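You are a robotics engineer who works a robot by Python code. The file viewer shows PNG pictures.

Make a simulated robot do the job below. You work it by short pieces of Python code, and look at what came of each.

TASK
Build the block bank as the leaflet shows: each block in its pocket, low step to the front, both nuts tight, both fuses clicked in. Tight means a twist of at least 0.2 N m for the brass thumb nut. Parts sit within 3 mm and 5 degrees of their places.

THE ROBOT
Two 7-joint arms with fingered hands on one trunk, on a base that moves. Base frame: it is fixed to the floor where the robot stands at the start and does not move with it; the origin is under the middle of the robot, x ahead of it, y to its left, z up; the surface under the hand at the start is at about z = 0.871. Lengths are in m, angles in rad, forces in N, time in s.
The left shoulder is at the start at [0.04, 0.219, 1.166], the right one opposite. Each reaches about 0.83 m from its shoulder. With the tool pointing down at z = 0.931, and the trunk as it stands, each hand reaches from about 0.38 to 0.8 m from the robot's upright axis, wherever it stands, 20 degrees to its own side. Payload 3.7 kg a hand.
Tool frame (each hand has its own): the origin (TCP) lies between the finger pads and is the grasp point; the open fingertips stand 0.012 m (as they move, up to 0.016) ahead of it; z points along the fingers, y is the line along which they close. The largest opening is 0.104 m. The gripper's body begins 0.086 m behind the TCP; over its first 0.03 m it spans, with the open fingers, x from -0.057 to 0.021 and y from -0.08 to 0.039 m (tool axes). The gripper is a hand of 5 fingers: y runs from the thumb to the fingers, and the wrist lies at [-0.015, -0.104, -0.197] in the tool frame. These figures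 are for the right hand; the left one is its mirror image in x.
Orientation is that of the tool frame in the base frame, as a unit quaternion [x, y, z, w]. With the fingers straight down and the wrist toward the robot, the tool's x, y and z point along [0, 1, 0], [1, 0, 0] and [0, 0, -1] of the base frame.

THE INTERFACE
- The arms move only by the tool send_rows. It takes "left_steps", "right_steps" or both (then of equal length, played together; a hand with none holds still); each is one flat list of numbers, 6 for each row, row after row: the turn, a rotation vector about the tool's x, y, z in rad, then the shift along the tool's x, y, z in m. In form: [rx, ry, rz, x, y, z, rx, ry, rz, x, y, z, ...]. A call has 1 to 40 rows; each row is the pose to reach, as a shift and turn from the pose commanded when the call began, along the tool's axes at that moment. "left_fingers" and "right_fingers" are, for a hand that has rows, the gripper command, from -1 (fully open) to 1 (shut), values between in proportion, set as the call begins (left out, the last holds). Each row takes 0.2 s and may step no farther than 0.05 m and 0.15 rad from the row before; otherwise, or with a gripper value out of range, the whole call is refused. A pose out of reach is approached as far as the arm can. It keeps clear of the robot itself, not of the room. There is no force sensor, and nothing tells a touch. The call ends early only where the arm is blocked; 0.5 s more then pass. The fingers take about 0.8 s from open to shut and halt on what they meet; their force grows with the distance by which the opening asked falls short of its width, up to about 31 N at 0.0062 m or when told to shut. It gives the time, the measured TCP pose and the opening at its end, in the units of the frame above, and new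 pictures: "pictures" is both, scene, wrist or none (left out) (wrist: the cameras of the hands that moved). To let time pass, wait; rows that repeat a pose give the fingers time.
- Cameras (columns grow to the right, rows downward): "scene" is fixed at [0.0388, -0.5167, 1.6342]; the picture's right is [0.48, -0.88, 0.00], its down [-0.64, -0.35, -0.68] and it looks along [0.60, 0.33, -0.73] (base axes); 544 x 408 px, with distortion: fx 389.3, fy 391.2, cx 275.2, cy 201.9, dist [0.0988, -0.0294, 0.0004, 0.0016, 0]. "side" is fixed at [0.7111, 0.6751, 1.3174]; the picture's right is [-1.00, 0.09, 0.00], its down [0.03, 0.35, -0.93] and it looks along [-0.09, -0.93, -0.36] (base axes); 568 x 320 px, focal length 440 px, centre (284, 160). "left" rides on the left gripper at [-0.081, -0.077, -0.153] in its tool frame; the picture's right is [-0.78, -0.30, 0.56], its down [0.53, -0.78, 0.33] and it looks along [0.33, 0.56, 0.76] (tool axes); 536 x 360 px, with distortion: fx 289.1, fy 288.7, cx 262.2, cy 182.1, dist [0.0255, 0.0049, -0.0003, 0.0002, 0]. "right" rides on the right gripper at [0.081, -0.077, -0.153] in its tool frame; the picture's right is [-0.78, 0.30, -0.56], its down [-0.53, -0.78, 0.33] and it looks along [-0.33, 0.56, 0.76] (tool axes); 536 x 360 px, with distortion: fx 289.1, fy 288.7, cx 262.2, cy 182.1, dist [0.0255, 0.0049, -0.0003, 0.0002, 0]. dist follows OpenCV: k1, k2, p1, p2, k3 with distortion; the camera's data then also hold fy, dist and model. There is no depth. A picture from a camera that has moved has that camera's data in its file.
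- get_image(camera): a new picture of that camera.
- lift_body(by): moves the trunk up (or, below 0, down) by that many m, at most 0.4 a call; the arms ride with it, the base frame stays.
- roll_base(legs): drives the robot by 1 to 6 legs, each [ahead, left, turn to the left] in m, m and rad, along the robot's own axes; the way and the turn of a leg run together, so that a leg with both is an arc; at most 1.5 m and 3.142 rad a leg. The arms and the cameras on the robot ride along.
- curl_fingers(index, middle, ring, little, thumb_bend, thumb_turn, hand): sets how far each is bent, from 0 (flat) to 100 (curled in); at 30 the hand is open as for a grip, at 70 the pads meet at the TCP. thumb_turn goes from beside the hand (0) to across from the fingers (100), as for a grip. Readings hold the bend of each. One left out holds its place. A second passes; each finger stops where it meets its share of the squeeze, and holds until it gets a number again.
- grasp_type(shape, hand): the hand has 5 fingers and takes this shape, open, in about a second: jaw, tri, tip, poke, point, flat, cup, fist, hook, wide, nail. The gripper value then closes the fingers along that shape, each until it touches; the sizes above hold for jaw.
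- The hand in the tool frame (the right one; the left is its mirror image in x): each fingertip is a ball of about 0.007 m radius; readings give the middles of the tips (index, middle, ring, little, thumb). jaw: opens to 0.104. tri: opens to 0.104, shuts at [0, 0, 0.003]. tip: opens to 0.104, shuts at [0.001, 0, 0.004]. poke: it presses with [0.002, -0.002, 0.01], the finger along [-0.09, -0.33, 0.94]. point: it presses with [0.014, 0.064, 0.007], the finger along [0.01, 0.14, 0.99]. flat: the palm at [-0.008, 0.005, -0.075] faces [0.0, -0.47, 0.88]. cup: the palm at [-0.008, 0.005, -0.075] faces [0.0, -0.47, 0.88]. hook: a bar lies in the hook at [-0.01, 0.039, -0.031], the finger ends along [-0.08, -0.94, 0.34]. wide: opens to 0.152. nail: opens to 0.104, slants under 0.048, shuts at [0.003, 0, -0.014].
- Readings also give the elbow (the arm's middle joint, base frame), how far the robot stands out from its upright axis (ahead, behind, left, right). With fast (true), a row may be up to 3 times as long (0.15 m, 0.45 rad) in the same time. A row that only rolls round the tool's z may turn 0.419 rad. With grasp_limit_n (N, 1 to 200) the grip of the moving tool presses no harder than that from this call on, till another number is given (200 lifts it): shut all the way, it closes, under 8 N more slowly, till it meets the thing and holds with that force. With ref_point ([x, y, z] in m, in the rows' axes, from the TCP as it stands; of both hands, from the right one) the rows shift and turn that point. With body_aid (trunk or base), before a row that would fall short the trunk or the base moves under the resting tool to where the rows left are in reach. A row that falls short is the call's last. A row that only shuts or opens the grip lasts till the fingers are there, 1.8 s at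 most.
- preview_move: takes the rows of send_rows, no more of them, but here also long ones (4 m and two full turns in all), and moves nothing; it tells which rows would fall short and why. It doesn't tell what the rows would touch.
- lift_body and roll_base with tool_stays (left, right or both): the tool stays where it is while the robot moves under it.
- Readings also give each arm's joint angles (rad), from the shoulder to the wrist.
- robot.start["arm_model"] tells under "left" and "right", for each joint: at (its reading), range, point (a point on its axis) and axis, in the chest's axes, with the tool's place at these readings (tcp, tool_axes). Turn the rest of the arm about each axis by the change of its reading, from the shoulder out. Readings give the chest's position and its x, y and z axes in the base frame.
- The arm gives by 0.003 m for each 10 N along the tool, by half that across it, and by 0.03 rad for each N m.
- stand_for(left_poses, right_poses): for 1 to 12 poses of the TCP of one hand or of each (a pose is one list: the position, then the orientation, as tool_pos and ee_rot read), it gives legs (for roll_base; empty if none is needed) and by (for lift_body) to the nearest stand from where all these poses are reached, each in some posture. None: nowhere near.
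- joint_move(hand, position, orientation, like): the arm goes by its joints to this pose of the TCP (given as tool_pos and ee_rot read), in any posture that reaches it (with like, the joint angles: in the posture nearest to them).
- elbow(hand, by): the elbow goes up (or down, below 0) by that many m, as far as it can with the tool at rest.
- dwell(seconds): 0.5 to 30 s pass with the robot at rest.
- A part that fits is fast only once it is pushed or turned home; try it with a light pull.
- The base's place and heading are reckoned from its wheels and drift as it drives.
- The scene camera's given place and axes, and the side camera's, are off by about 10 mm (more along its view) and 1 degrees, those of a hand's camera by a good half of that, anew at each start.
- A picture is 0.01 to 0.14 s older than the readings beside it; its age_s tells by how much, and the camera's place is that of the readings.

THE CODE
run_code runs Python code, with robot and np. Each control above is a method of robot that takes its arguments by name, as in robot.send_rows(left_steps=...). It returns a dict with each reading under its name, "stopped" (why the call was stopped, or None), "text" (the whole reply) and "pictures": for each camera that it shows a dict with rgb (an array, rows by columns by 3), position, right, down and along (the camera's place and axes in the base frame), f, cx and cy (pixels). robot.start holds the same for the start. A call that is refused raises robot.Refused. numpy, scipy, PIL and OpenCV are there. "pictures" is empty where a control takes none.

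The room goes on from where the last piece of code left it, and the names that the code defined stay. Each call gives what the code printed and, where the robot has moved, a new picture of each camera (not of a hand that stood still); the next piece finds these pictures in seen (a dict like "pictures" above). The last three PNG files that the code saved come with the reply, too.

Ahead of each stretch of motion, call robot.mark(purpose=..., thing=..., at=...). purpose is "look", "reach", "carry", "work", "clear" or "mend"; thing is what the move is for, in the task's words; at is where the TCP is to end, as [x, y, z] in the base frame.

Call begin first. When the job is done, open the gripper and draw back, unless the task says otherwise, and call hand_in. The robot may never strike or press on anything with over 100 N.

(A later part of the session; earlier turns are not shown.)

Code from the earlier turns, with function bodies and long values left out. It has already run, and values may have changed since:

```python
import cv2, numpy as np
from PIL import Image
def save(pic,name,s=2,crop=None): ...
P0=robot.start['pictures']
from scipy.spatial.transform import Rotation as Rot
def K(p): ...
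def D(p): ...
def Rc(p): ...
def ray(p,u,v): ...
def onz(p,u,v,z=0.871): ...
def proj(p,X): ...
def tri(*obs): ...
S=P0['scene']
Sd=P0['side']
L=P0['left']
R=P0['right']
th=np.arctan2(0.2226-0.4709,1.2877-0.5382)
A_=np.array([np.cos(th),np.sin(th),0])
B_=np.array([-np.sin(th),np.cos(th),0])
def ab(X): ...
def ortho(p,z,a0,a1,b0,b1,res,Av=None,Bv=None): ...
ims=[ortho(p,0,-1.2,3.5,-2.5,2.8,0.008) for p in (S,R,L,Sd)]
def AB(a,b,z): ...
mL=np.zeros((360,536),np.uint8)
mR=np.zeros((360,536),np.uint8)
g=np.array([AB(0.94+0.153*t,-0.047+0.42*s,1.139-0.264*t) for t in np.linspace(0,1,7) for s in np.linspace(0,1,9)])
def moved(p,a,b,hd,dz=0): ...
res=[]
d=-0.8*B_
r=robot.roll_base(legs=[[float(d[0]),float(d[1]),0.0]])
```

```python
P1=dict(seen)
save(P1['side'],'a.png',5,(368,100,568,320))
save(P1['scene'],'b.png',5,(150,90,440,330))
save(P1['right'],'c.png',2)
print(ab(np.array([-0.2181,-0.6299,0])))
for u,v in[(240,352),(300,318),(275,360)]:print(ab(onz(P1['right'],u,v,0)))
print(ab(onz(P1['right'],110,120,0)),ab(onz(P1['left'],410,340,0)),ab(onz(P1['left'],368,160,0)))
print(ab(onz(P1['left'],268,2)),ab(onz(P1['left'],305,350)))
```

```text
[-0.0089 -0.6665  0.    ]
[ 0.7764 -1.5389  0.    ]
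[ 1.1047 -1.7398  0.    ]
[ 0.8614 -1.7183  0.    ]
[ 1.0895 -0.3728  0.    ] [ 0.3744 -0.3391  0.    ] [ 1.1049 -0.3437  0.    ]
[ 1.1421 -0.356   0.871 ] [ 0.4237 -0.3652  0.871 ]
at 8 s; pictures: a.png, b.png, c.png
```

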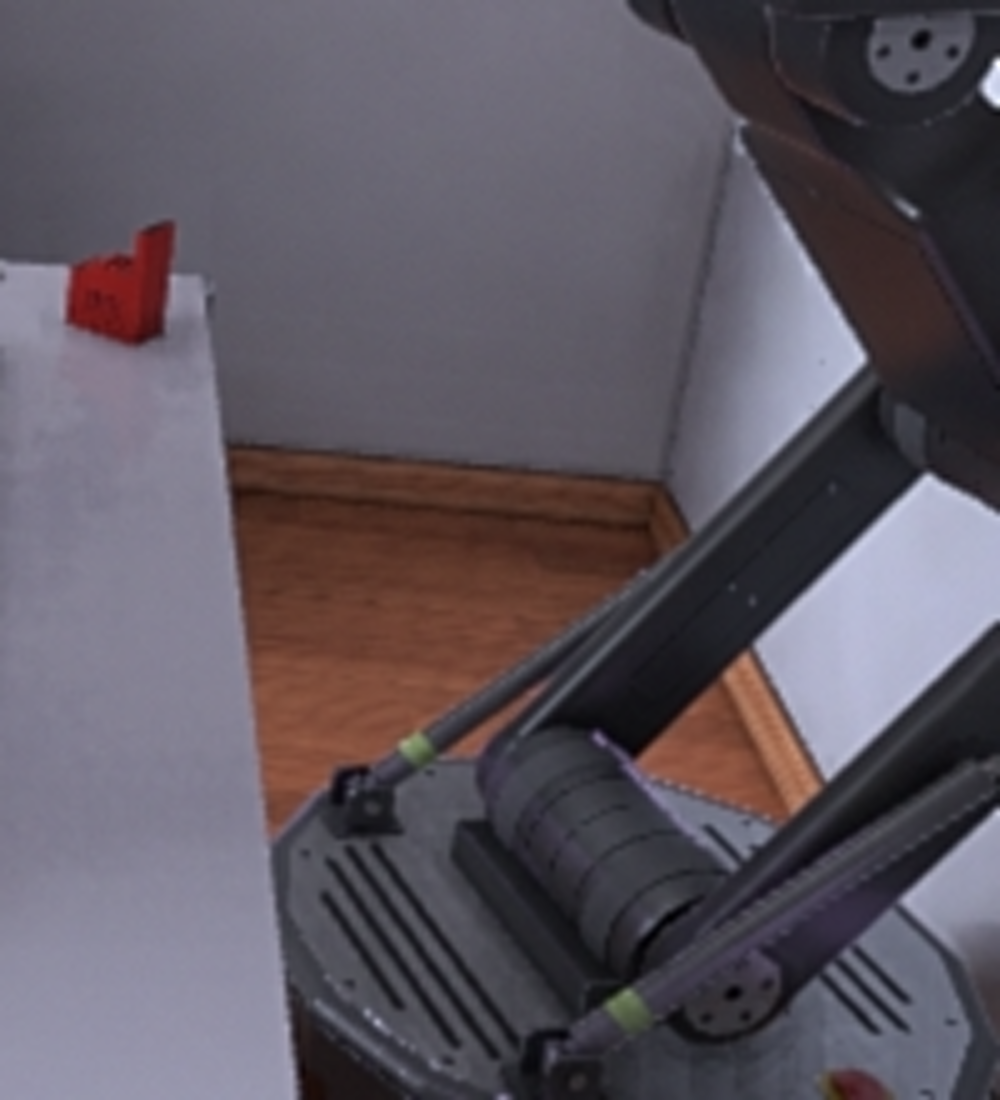

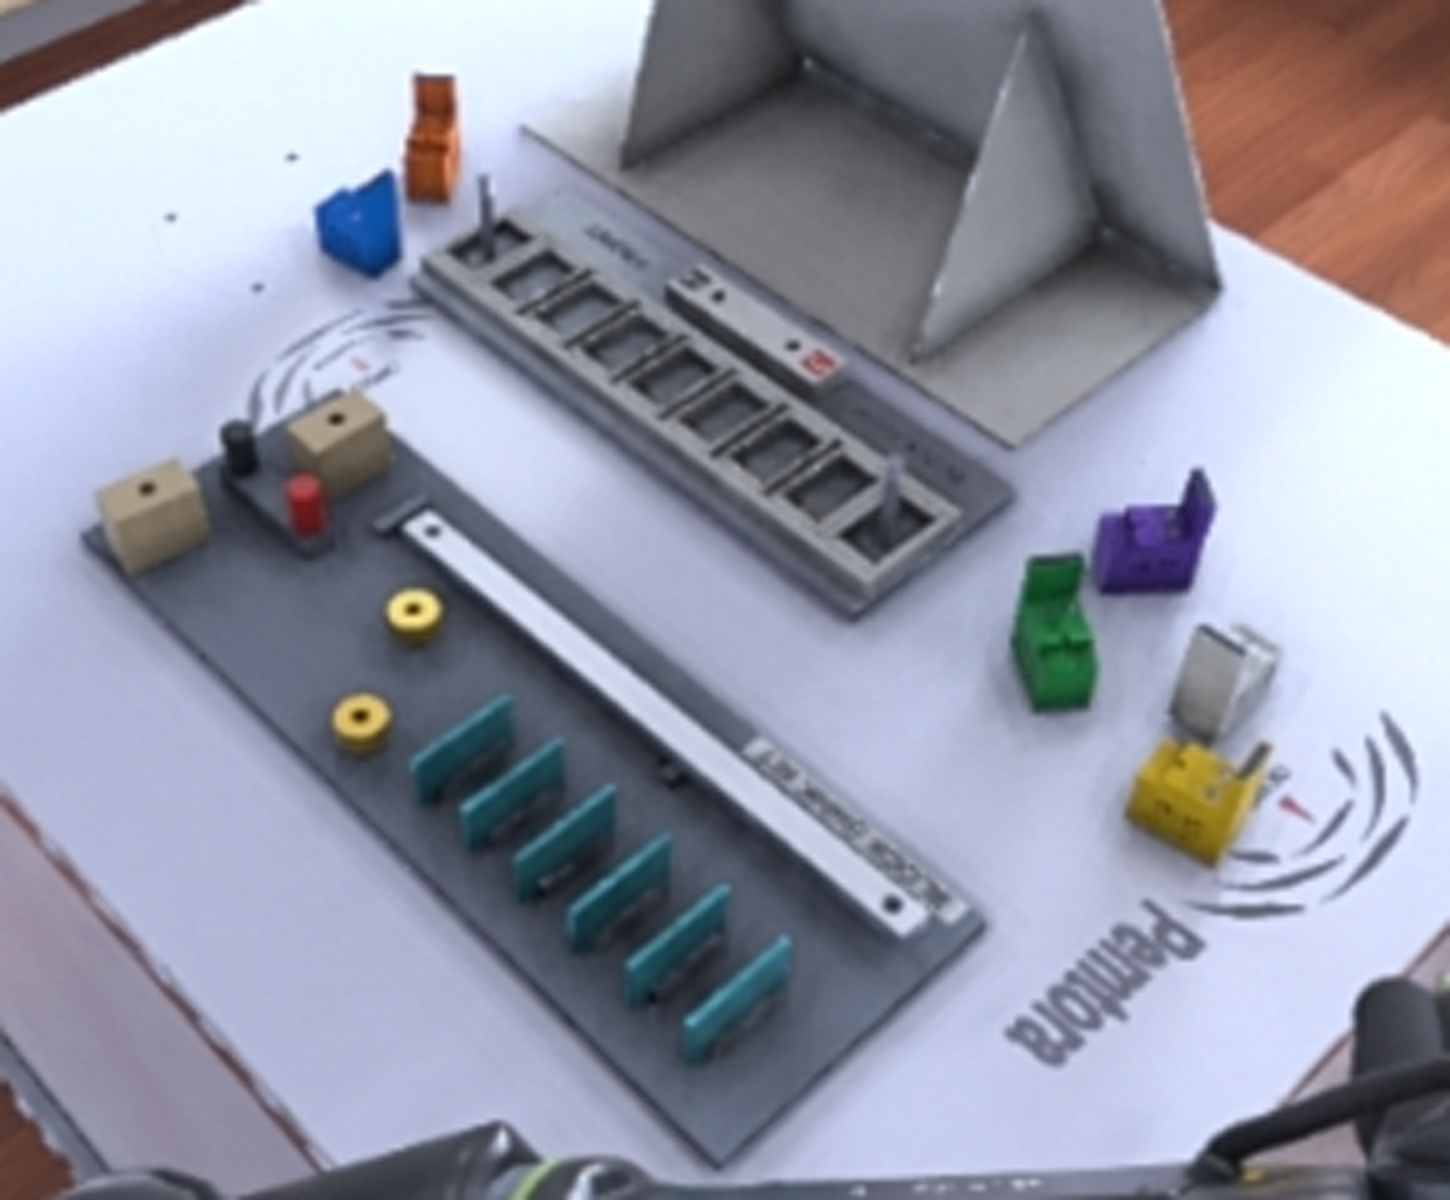

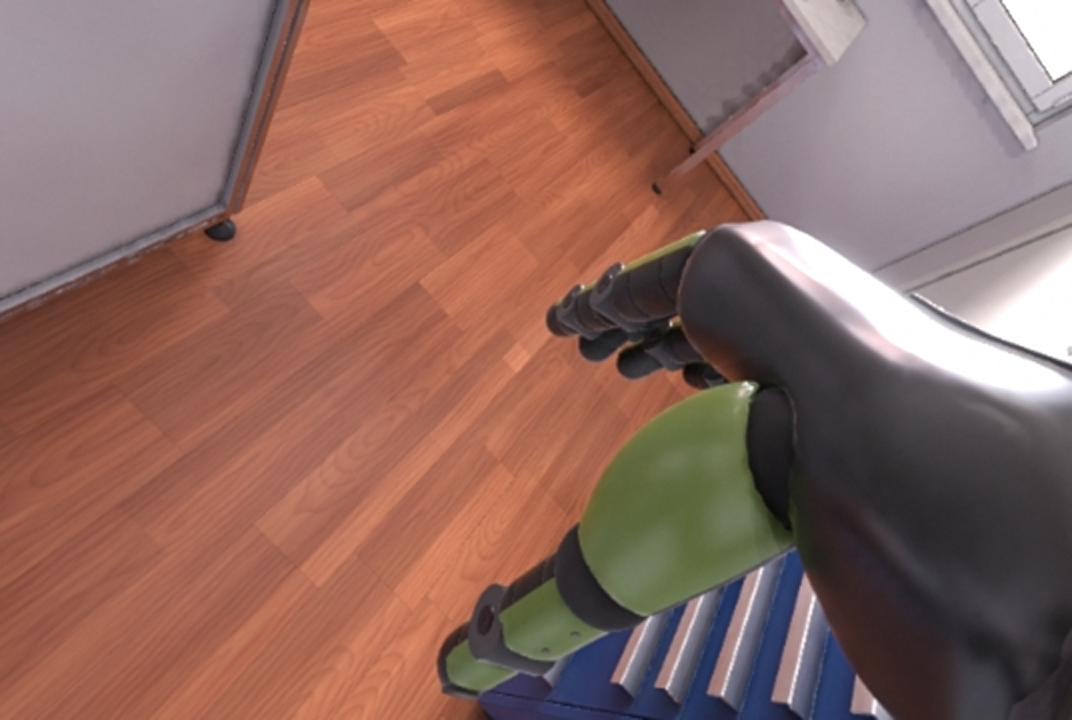

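```python
pts=[(272,850),(345,775),(470,758),(780,825),(955,955),(990,1040),(945,1100),(430,1095),(295,1000)]
for z in (0.15,0.22,0.3):
    X=np.array([onz(P1['side'],368+u/5,100+v/5,z) for u,v in pts])
    print(z);print(np.c_[X[:,:2]-[-0.2181,-0.6299],np.array([ab(x)[:2] for x in X])])
for u,v in [(650,520),(790,815)]:print(ab(onz(P1['side'],368+u/5,100+v/5,0)))
```

```text
0.15
[[ 0.1522 -0.3005  0.2301 -0.9039]
 [ 0.0364 -0.411   0.1548 -1.0452]
 [-0.0958 -0.428   0.0347 -1.1029]
 [-0.3262 -0.2944 -0.226  -1.0486]
 [-0.359  -0.1029 -0.3174 -0.8771]
 [-0.315  -0.0006 -0.3078 -0.7661]
 [-0.2337  0.0602 -0.2498 -0.6829]
 [ 0.1547  0.0181  0.1322 -0.6007]
 [ 0.2135 -0.099   0.2248 -0.6934]]
0.22
[[ 0.1988 -0.2043  0.244  -0.7979]
 [ 0.0899 -0.3081  0.1733 -0.9307]
 [-0.0343 -0.3241  0.0604 -0.985 ]
 [-0.2509 -0.1985 -0.1847 -0.9339]
 [-0.2818 -0.0184 -0.2706 -0.7726]
 [-0.2404  0.0777 -0.2616 -0.6684]
 [-0.164   0.1349 -0.207  -0.5901]
 [ 0.2012  0.0953  0.1521 -0.5128]
 [ 0.2564 -0.0149  0.2391 -0.6   ]]
0.3
[[ 0.2521 -0.0942  0.26   -0.6767]
 [ 0.1511 -0.1905  0.1944 -0.7999]
 [ 0.0359 -0.2053  0.0897 -0.8502]
 [-0.1649 -0.0889 -0.1375 -0.8028]
 [-0.1935  0.078  -0.2172 -0.6533]
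 [-0.1551  0.1672 -0.2088 -0.5566]
 [-0.0843  0.2202 -0.1582 -0.484 ]
 [ 0.2542  0.1834  0.1747 -0.4124]
 [ 0.3054  0.0814  0.2554 -0.4932]]
[-0.3372 -2.0187  0.    ]
[-0.3295 -1.3163  0.    ]
at 8 s; pictures: none, as the robot has not moved
```

```python
def twist(p,q):
    # p,q = (x,y,heading) in the base frame -> leg (arc) in the robot's axes
    c,s=np.cos(p[2]),np.sin(p[2]);d=np.array([[c,s],[-s,c]])@(np.array(q[:2])-p[:2]);w=q[2]-p[2]
    if abs(w)<1e-6: return [float(d[0]),float(d[1]),0.]
    V=np.array([[np.sin(w),-(1-np.cos(w))],[1-np.cos(w),np.sin(w)]])/w
    v=np.linalg.solve(V,d);return [float(v[0]),float(v[1]),float(w)]
def stand(a,b,hd): X=AB(a,b,0);return np.array([X[0],X[1],np.radians(hd)+th])
p=np.array(r['robot x, y, heading']);w1=stand(1.2,-0.88,80);w2=stand(1.6,-0.42,132)
legs=[twist(p,w1),twist(w1,w2)];print(legs)
robot.mark(purpose="look",thing="leaflet",at=[float(x) for x in AB(1.2,-0.03,1.11)])
r=robot.roll_base(legs=legs);print(r['text']);print(w2)
```

```text
[[0.6677909376645547, -1.104164938863359, 1.0883552033328499], [0.3435969426467239, -0.5292766452141611, 0.9075712110370515]]
t: 18.4
left_tool_pos: [1.0604, -0.387, 1.1122]
left_ee_rot: [-0.233, 0.972, -0.002, -0.001]
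left_finger_gap: 0.1036
left_shape: jaw
left_bend: [30.0, 30.0, 30.0, 30.0, 30.0, 97.0]
left_fingertips: [[-0.006, 0.0589, 0.0024], [0.0104, 0.0592, 0.0039], [0.0281, 0.0602, 0.0], [0.0432, 0.057, -0.0193], [0.0002, -0.0588, 0.0017]]
left_joint angles: [1.581, 0.284, -1.098, 1.525, 0.941, -1.765, 1.03]
left_elbow: [0.9302, -0.6894, 1.1822]
right_tool_pos: [1.4772, -0.2817, 1.1573]
right_ee_rot: [-0.233, 0.973, -0.002, 0.0]
right_finger_gap: 0.1037
right_shape: jaw
right_bend: [30.0, 30.0, 30.0, 30.0, 30.0, 97.0]
right_fingertips: [[0.0061, 0.0576, 0.003], [-0.0106, 0.0596, 0.0031], [-0.0282, 0.0593, 0.0], [-0.0424, 0.0576, -0.0186], [0.0005, -0.0591, 0.0022]]
right_joint angles: [1.389, 1.19, -0.66, 1.808, -1.815, 1.749, -2.679]
right_elbow: [1.7207, -0.4868, 1.1584]
trunk travel left (down, up): [-0.402, 0.069]
robot x, y, heading: [1.3436, -0.8701, 2.043]
stands out: [0.636, 0.341, 0.362, 0.585]
chest position: [1.345, -0.8659, 1.1658]
chest axes: [[-0.4547, 0.8906, -0.0027], [-0.8906, -0.4547, 0.0021], [0.0006, 0.0034, 1.0]]
cut short: leg 1, 2
[ 1.3867 -0.9019  1.9839]
at 18 s; pictures: scene, right, left, side
```

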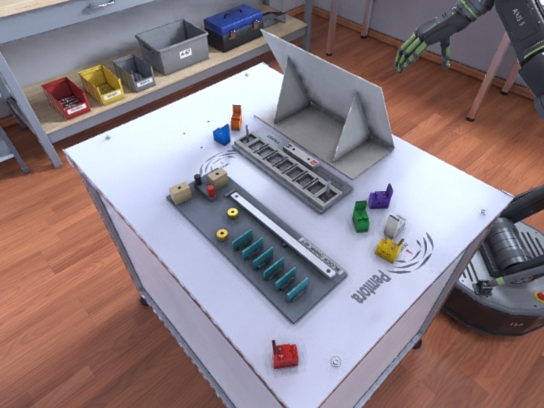

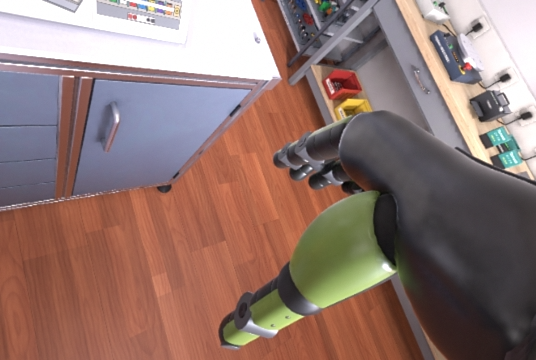

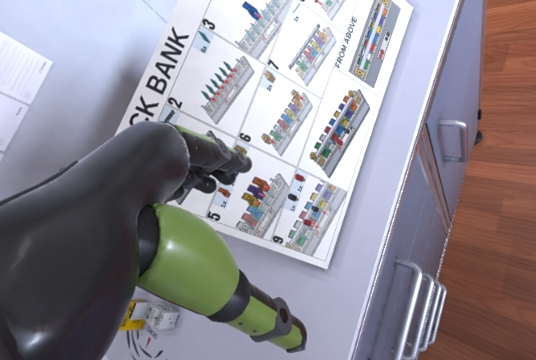

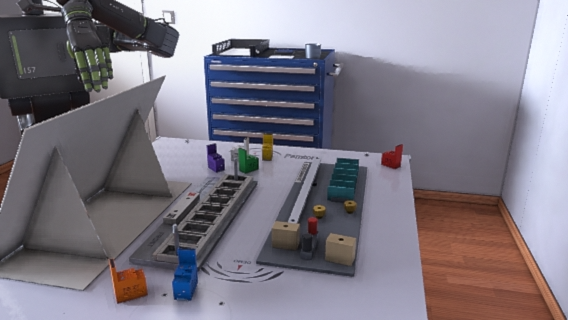

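```python
P2=dict(seen)
import pickle
def keep(name,obj): pickle.dump(obj,open(name+'.pkl','wb'))
keep('P0',P0);keep('P1',P1);keep('P2',P2)
def warp(p,O,U,V,nu,nv):
    X=O+np.arange(nu)[None,:,None]*U+np.arange(nv)[:,None,None]*V
    Xf=X.reshape(-1,3);c=(Xf-p['position'])@Rc(p)
    x=c[:,0]/c[:,2];y=c[:,1]/c[:,2];r2=x*x+y*y;d=D(p)
    k=1+d[0]*r2+d[1]*r2*r2+d[4]*r2**3
    u=(x*k+2*d[2]*x*y+d[3]*(r2+2*x*x))*p['f']+p['cx'];v=(y*k+d[2]*(r2+2*y*y)+2*d[3]*x*y)*p.get('fy',p['f'])+p['cy']
    bad=(c[:,2]<=0)|(r2>2.2);u[bad]=-10;v[bad]=-10
    return cv2.remap(np.ascontiguousarray(p['rgb']),u.reshape(nv,nu).astype(np.float32),v.reshape(nv,nu).astype(np.float32),cv2.INTER_LANCZOS4)
dn=AB(0.153,0,-0.264);dn/=np.linalg.norm(dn)
def leaf(p,res=0.0003):
    return warp(p,AB(0.94,-0.047-0.04,1.139)-0.03*dn,B_*res,dn*res,int(0.5/res),int(0.37/res))
Image.fromarray(leaf(P2['left'])).save('a.png')
save(P2['left'],'b.png',4,(100,0,420,280))
print(ab(np.array([1.3436,-0.8701,0])),np.degrees(2.043-th),ab(P2['left']['position']),ab(P2['right']['position']))
```

```text
[ 1.5491 -0.4034  0.    ] 135.38466713730935 [ 1.2393 -0.0294  1.2658] [1.4889 0.0861 1.3109]
at 18 s; pictures: a.png, b.png
```

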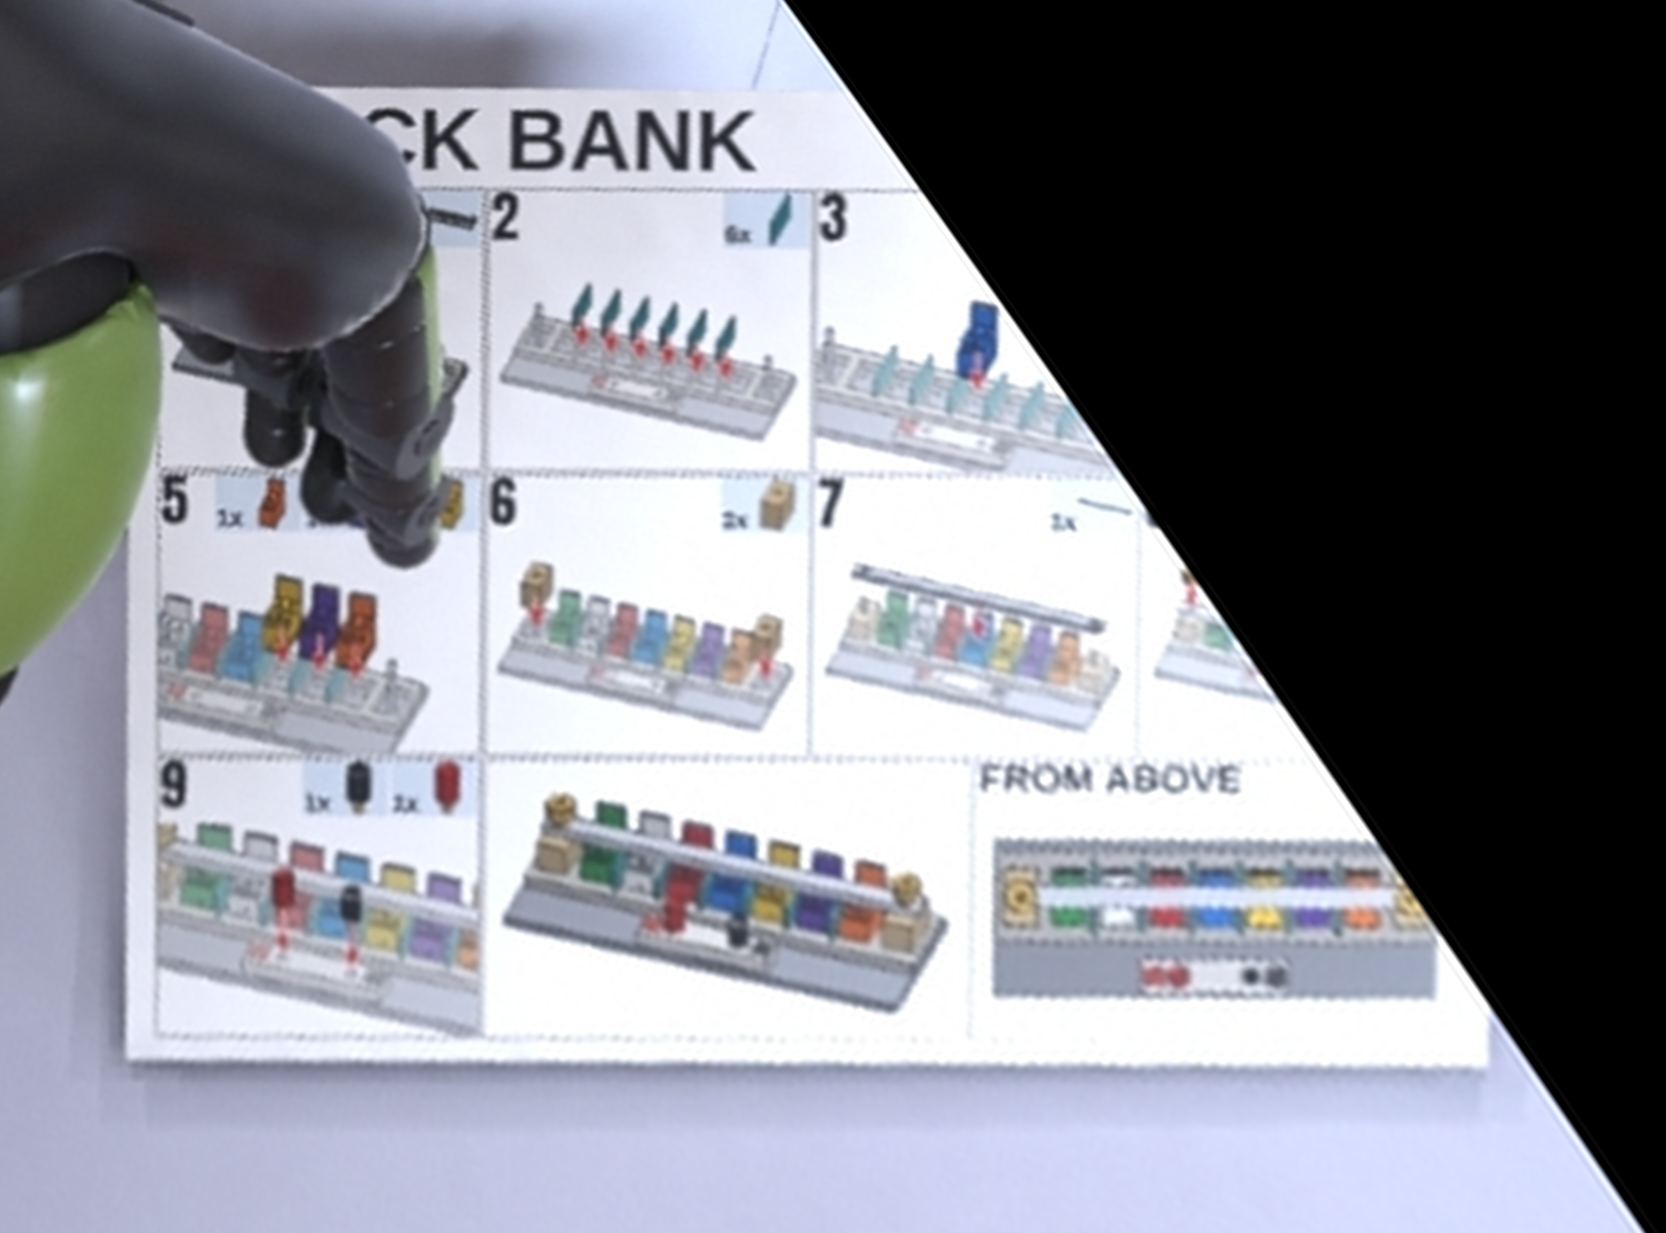

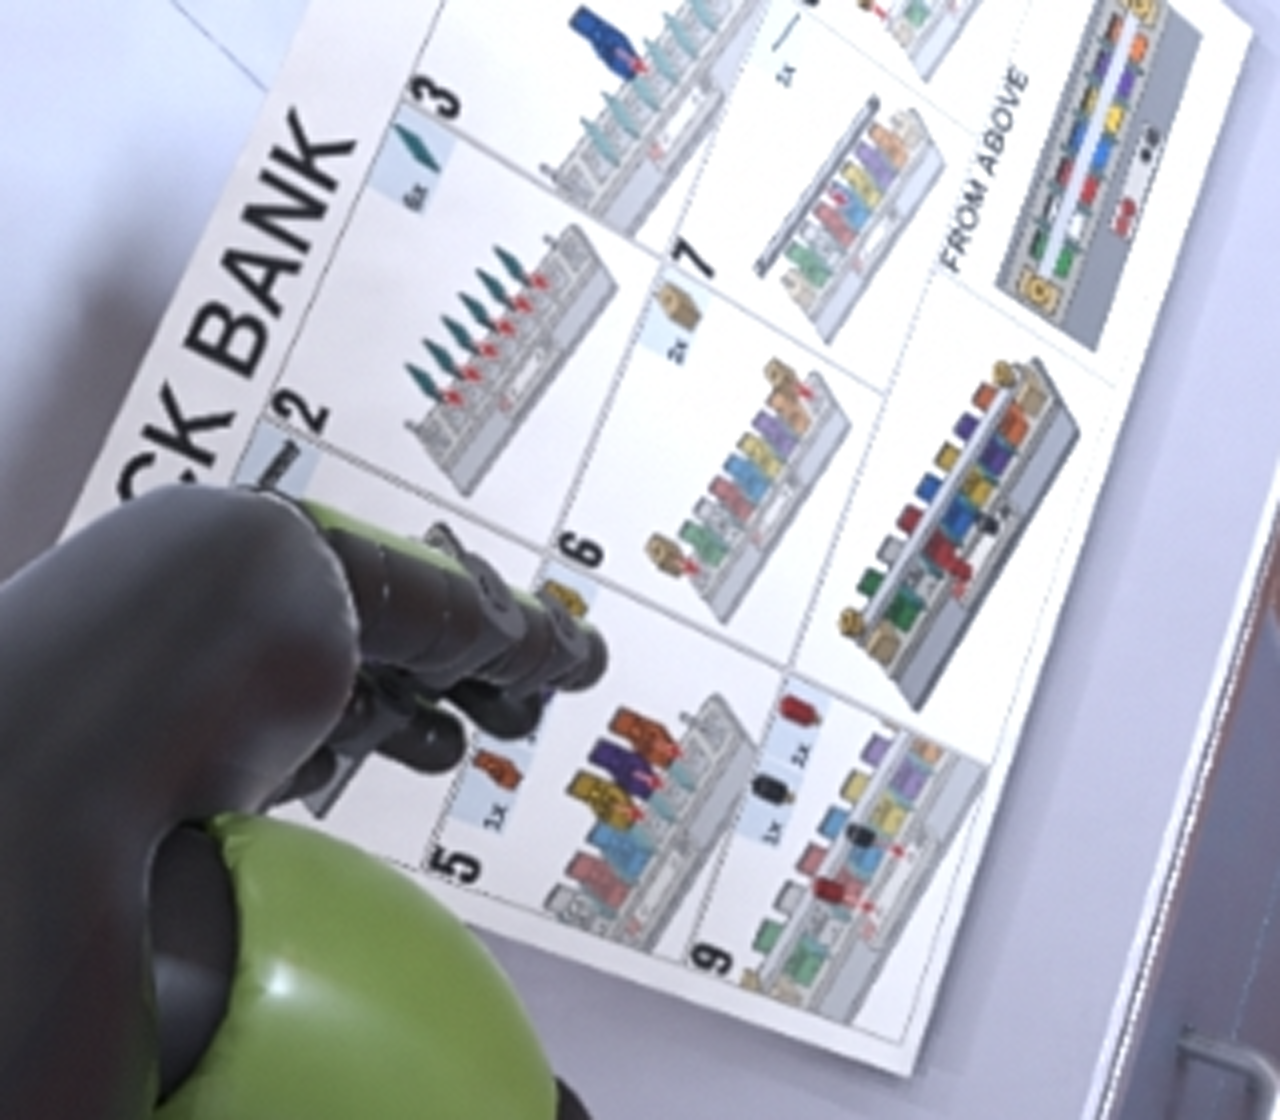

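```python
def pose(r,h): return np.array(r[h+'_tool_pos'],float),Rot.from_quat(r[h+'_ee_rot'])
CAM={'left':(np.array([-0.081,-0.077,-0.153]),np.array([[-0.78,-0.30,0.56],[0.53,-0.78,0.33],[0.33,0.56,0.76]]).T),
     'right':(np.array([0.081,-0.077,-0.153]),np.array([[-0.78,0.30,-0.56],[-0.53,-0.78,0.33],[-0.33,0.56,0.76]]).T)}
for h in('left','right'):
    for rr,PP in((robot.start,P0),(r,P2)):
        p_,R_=pose(rr,h)
        print(h,R_.inv().apply(PP[h]['position']-p_),(R_.inv().as_matrix()@Rc(PP[h])).T.ravel())
def camat(h,p,Rr):
    q=dict(P0[h]);q['position']=p+Rr.apply(CAM[h][0]);M=Rr.as_matrix()@Rot.from_matrix(CAM[h][1]).as_matrix()
    q['right'],q['down'],q['along']=M.T;return q
gl=np.array([AB(0.94,-0.047,1.139)+B_*s+dn*t for t in np.linspace(0,0.29,7) for s in np.linspace(0,0.41,9)])
pl,Rl=pose(r,'left');rng=np.random.default_rng(0);res=[]
for i in range(30000):
    dp=rng.uniform(-1,1,3)*[0.15,0.15,0.1];dr=rng.uniform(-0.7,0.7,3)
    q=camat('left',pl+dp,Rot.from_rotvec(dr)*Rl)
    if ((gl-q['position'])@q['along']).min()<0.1: continue
    uv=proj(q,gl);ok=(uv[:,0]>2)&(uv[:,0]<533)&(uv[:,1]>2)&(uv[:,1]<357)
    if not ok.all():continue
    ui=uv.astype(int);vis=mL[ui[:,1],ui[:,0]]==0
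    ar=cv2.contourArea(uv[[0,8,62,54]].astype(np.float32))
    res.append((vis.mean(),ar,dp,dr))
res.sort(key=lambda x:-x[0]**6*x[1]/(1+0.3*np.linalg.norm(x[3])))
for x in res[:10]:print(x,ab(pl+x[2]))
```

```text
left [-0.0806 -0.0752 -0.1547] [-0.7761 -0.2976  0.556   0.5347 -0.778   0.3299  0.3343  0.5532  0.7631]
left [-0.0809 -0.0762 -0.1536] [-0.7774 -0.2953  0.5554  0.5331 -0.7779  0.3325  0.3339  0.5546  0.7621]
right [ 0.0807 -0.0754 -0.1532] [-0.777   0.2961 -0.5556 -0.5341 -0.7771  0.3328 -0.3333  0.5554  0.7619]
right [ 0.0804 -0.0774 -0.1532] [-0.7768  0.2964 -0.5554 -0.5352 -0.7758  0.3345 -0.3317  0.557   0.7613]
(np.float64(1.0), 58500.311620872686, array([ 0.0195, -0.0244,  0.0834]), array([ 0.1821,  0.6286, -0.1819])) [ 1.1545 -0.0509  1.1956]
(np.float64(1.0), 54055.85663663978, array([-0.0736, -0.017 ,  0.0748]), array([ 0.3384,  0.2279, -0.163 ])) [ 1.0637 -0.0732  1.187 ]
(np.float64(0.9682539682539683), 66124.65713621196, array([0.0138, 0.0354, 0.0837]), array([ 0.1454,  0.466 , -0.085 ])) [1.1303 0.004  1.1959]
(np.float64(0.9682539682539683), 63436.94231409041, array([0.0586, 0.0689, 0.0926]), array([-0.0827,  0.5649, -0.1091])) [1.1623 0.0499 1.2048]
(np.float64(1.0), 51335.324705521285, array([-0.0266, -0.0231,  0.0914]), array([ 0.2445,  0.4344, -0.2733])) [ 1.1103 -0.0642  1.2036]
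(np.float64(1.0), 51389.42909622457, array([-0.0184, -0.0503,  0.0551]), array([ 0.3356,  0.477 , -0.2044])) [ 1.1267 -0.0874  1.1673]
(np.float64(1.0), 49710.81320371787, array([-0.0017, -0.0409,  0.0847]), array([ 0.3829,  0.4062, -0.1251])) [ 1.1395 -0.0733  1.1969]
(np.float64(0.9841269841269841), 52762.154558929455, array([-0.0179, -0.033 ,  0.0307]), array([ 0.4052,  0.2852, -0.0817])) [ 1.1217 -0.0708  1.1429]
(np.float64(1.0), 50116.512207505715, array([-0.0413, -0.0787, -0.0265]), array([ 0.6673, -0.0759,  0.2757])) [ 1.1139 -0.1216  1.0857]
(np.float64(0.9523809523809523), 62599.796378092215, array([-0.0373,  0.0376,  0.0886]), array([ 0.064 ,  0.4306, -0.3744])) [ 1.0811 -0.0099  1.2008]
at 18 s; pictures: none, as the robot has not moved
```

```python
from scipy.spatial.transform import Slerp
CMD={h:pose(r,h) for h in('left','right')}
def rows_of(h,poses):
    p0,R0=CMD[h];out=[]
    for p,Rr in poses: out+=list((R0.inv()*Rr).as_rotvec())+list(R0.inv().apply(p-p0))
    return [float(x) for x in out]
def line(a,b,n=None,v=0.04,w=0.12,ease=True):
    d=np.linalg.norm(b[0]-a[0]);rv=(a[1].inv()*b[1]).as_rotvec()
    if n is None:n=max(1,int(np.ceil(max(d/v,np.linalg.norm(rv)/w)*(1.25 if ease else 1))))
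    t=np.arange(1,n+1)/n
    if ease:t=0.5*t+0.5*(3*t*t-2*t**3)
    return [(a[0]+(b[0]-a[0])*s,a[1]*Rot.from_rotvec(rv*s)) for s in t]
pv=robot.preview_move(left_steps=rows_of('left',[(pl+[-0.06,-0.012,0.078],Rot.from_rotvec([0.33,0.27,-0.16])*Rl)]));print(pv)
tgt=(pl+[-0.06,-0.012,0.078],Rot.from_rotvec([0.33,0.27,-0.16])*Rl)
q=camat('left',*tgt);print(proj(q,gl[[0,8,62,54]]))
robot.mark(purpose="look",thing="leaflet",at=[float(x) for x in tgt[0]])
r=robot.send_rows(left_steps=rows_of('left',line(CMD['left'],tgt)),pictures='wrist');CMD['left']=tgt
print(r['text'],tgt[0],tgt[1].as_quat())
P3=dict(r['pictures']);keep('P3',P3)
Image.fromarray(leaf(P3['left'])).save('a.png')
```

```text
{'stopped': None, 'text': 'every row is in reach\nleft fingertips at the last pose, as now bent (base frame): [[0.989, -0.346, 1.211], [0.973, -0.35, 1.213], [0.958, -0.357, 1.219], [0.949, -0.37, 1.237], [1.014, -0.452, 1.167]]', 'every row is in reach': '', 'left fingertips at the last pose, as now bent (base frame)': [[0.989, -0.346, 1.211], [0.973, -0.35, 1.213], [0.958, -0.357, 1.219], [0.949, -0.37, 1.237], [1.014, -0.452, 1.167]], 'pictures': {}}
[[229.9813 240.1025]
 [333.5738  18.2835]
 [497.4934  85.6636]
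 [476.5342 352.8407]]
t: 20.6
left_tool_pos: [0.9984, -0.3989, 1.1918]
left_ee_rot: [-0.152, 0.966, 0.187, -0.091]
left_finger_gap: 0.1036
left_shape: jaw
left_bend: [30.0, 30.0, 30.0, 30.0, 30.0, 97.0]
left_fingertips: [[-0.006, 0.0589, 0.0024], [0.0104, 0.0592, 0.0039], [0.0281, 0.0602, 0.0], [0.0432, 0.057, -0.0193], [0.0002, -0.0588, 0.0017]]
left_joint angles: [1.623, 0.518, -1.065, 1.801, 0.771, -1.587, 0.855]
left_elbow: [0.877, -0.7449, 1.1904]
right_tool_pos: [1.4745, -0.2829, 1.1563]
right_ee_rot: [-0.233, 0.973, -0.001, -0.001]
right_finger_gap: 0.1037
right_shape: jaw
right_bend: [30.0, 30.0, 30.0, 30.0, 30.0, 97.0]
right_fingertips: [[0.0061, 0.0576, 0.003], [-0.0106, 0.0596, 0.0031], [-0.0282, 0.0593, 0.0], [-0.0424, 0.0576, -0.0186], [0.0005, -0.0591, 0.0022]]
right_joint angles: [1.388, 1.192, -0.66, 1.808, -1.815, 1.747, -2.679]
right_elbow: [1.7207, -0.4868, 1.1584]
left joints allow a turn about the tool's z of: [2.443, -2.443]
trunk travel left (down, up): [-0.402, 0.069]
robot x, y, heading: [1.3436, -0.87, 2.045]
stands out: [0.643, 0.342, 0.433, 0.584]
chest position: [1.3443, -0.8649, 1.1657]
chest axes: [[-0.4548, 0.8906, -0.0021], [-0.8906, -0.4548, 0.0012], [0.0001, 0.0024, 1.0]] [ 1.0004 -0.399   1.1902] [-0.1504  0.966   0.1884 -0.0932]
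at 21 s; pictures: scene, left, side, a.png
```

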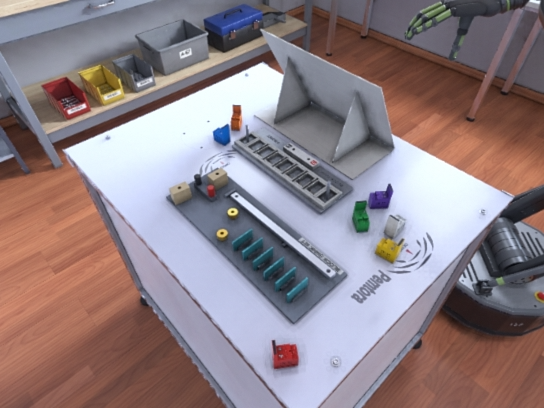

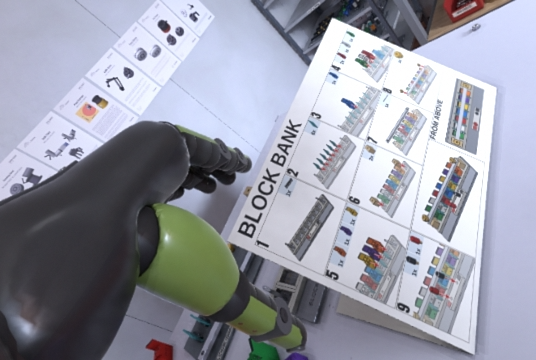

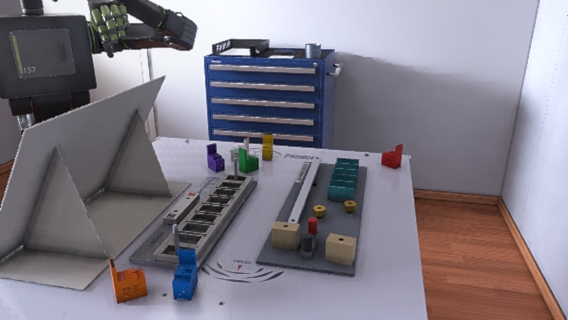

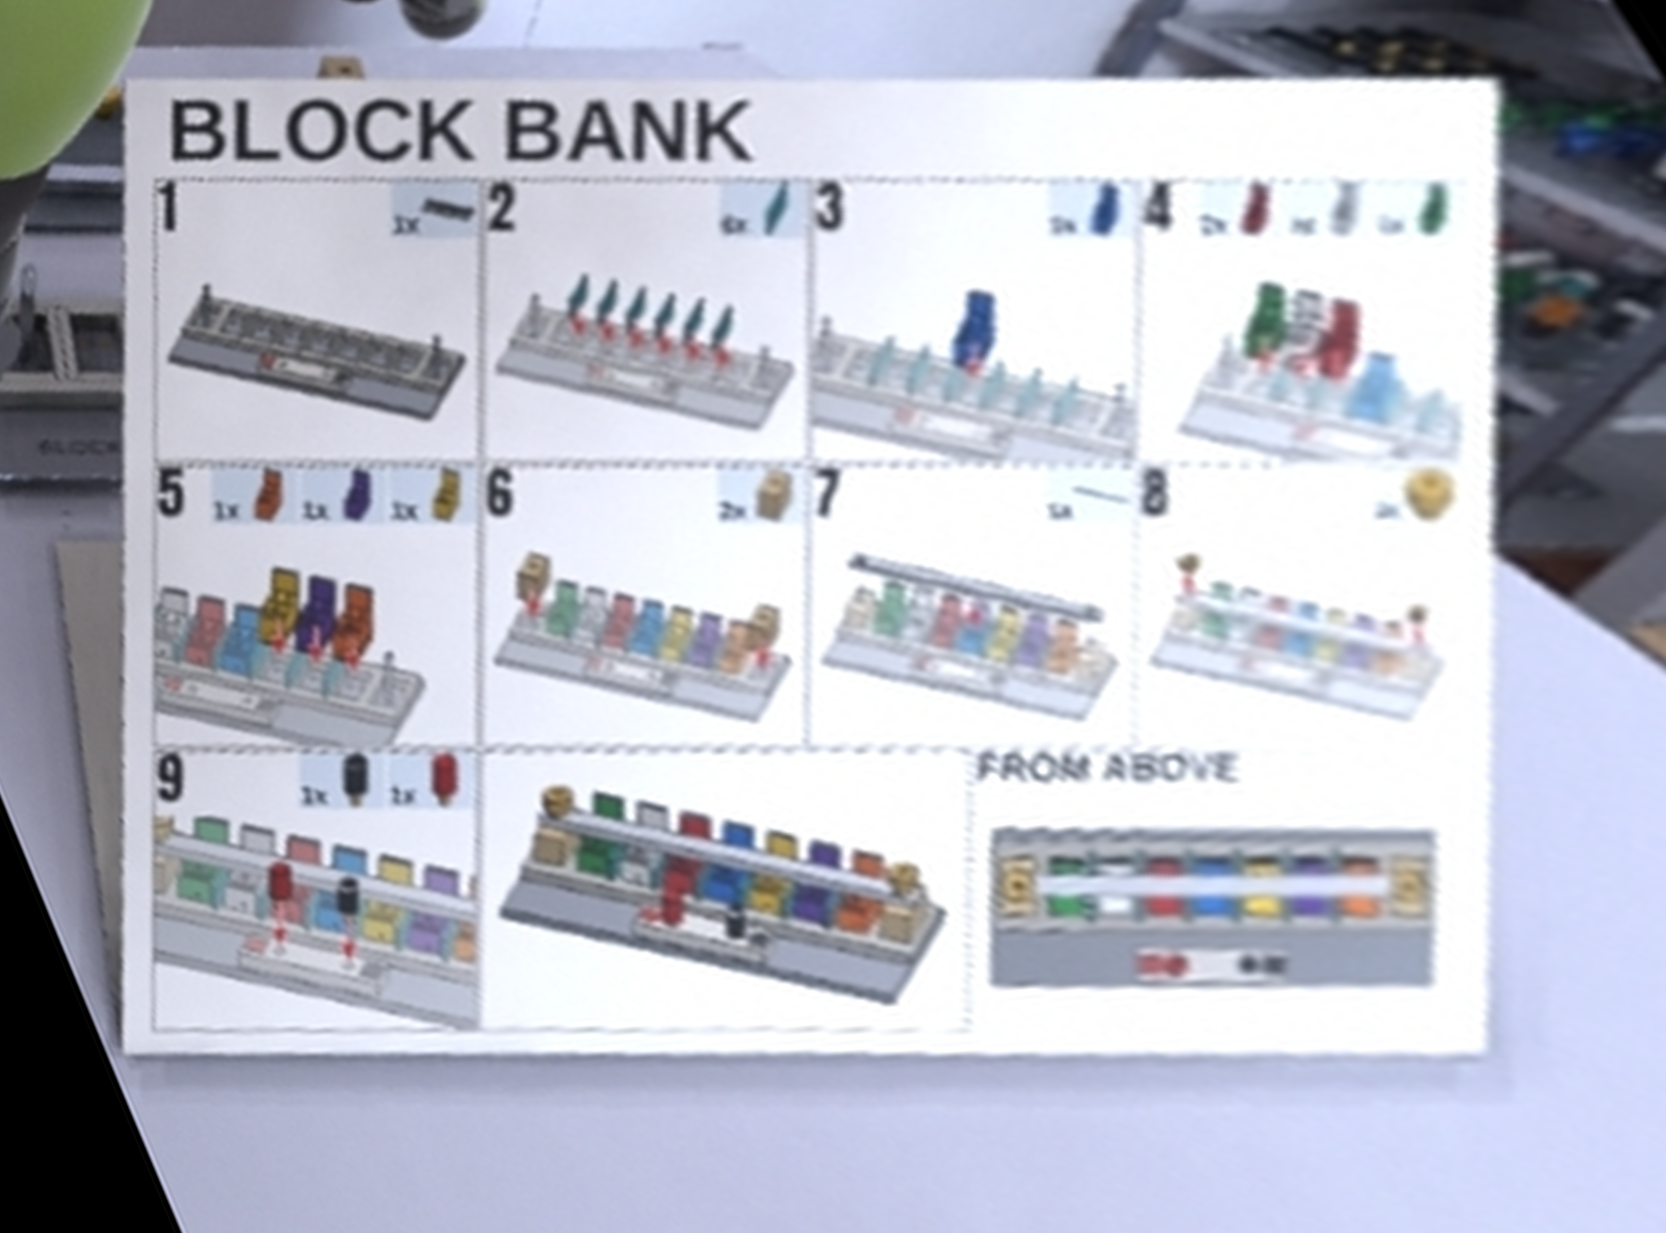

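```python
from PIL import ImageDraw
def zoom(p,crop,s,pts=None,lines=None,grid=10,gain=None,name=None):
    im=(p['rgb'] if isinstance(p,dict) else p)
    x0,y0,x1,y1=[int(c) for c in crop]
    M=np.array([[s,0,(-x0+0.5)*s-0.5],[0,s,(-y0+0.5)*s-0.5]],float)
    im=cv2.warpAffine(np.ascontiguousarray(im),M,(int((x1-x0)*s),int((y1-y0)*s)),flags=cv2.INTER_CUBIC)
    if gain: im=(255*(im/255.)**gain).astype(np.uint8)
    T=lambda q:((q[0]-x0+0.5)*s-0.5,(q[1]-y0+0.5)*s-0.5)
    im=np.ascontiguousarray(im)
    if lines is not None:
        for l in lines:
            c=l[2] if len(l)>2 else (255,0,255);a=T(l[0]);b=T(l[1])
            if max(map(abs,a+b))<1e5: cv2.line(im,(int(a[0]*16),int(a[1]*16)),(int(b[0]*16),int(b[1]*16)),c,1,cv2.LINE_AA,4)
    I=Image.fromarray(im);d=ImageDraw.Draw(I)
    if grid:
        for x in range((x0//grid+1)*grid,x1,grid):
            X=T((x,0))[0];d.line([(X,0),(X,8)],fill=(255,255,0));d.text((X+2,8),str(x),fill=(255,255,0))
            for y in range((y0//grid+1)*grid,y1,grid):
                Y=T((0,y))[1];d.point([(X,Y),(X+1,Y),(X,Y+1),(X-1,Y),(X,Y-1)],fill=(255,255,0))
        for y in range((y0//grid+1)*grid,y1,grid):
            Y=T((0,y))[1];d.line([(0,Y),(8,Y)],fill=(255,255,0));d.text((10,Y-5),str(y),fill=(255,255,0))
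    if pts is not None:
        for q in pts:
            X,Y=T(q);d.ellipse([X-3,Y-3,X+3,Y+3],outline=(255,0,255))
    if name:I.save(name)
    return I
def avg(*ps):
    q=dict(ps[0]);q['rgb']=np.mean([p['rgb'] for p in ps],0).astype(np.uint8);return q
S=avg(P2['scene'],P3['scene']);Sd=avg(P2['side'],P3['side'],P1['side'])
zoom(Sd,(100,180,300,310),8,name='a.png',gain=0.8)
zoom(Sd,(195,125,410,215),7.5,name='b.png',gain=0.8)
zoom(Sd,(250,170,380,285),10,name='c.png',gain=0.8)
```

```text
Traceback (most recent call last):
  File "code12", line 30, in <module>
    S=avg(P2['scene'],P3['scene']);Sd=avg(P2['side'],P3['side'],P1['side'])
                      ~~^^^^^^^^^
KeyError: 'scene'
at 21 s; pictures: none, as the robot has not moved
```

```python
zoom(S,(205,95,365,220),10,name='a.png',gain=0.9)
zoom(S,(160,160,355,330),8,name='b.png',gain=0.9)
zoom(S,(340,175,420,270),13,name='c.png',gain=0.9)
```

```text
at 21 s; pictures: a.png, b.png, c.png
```

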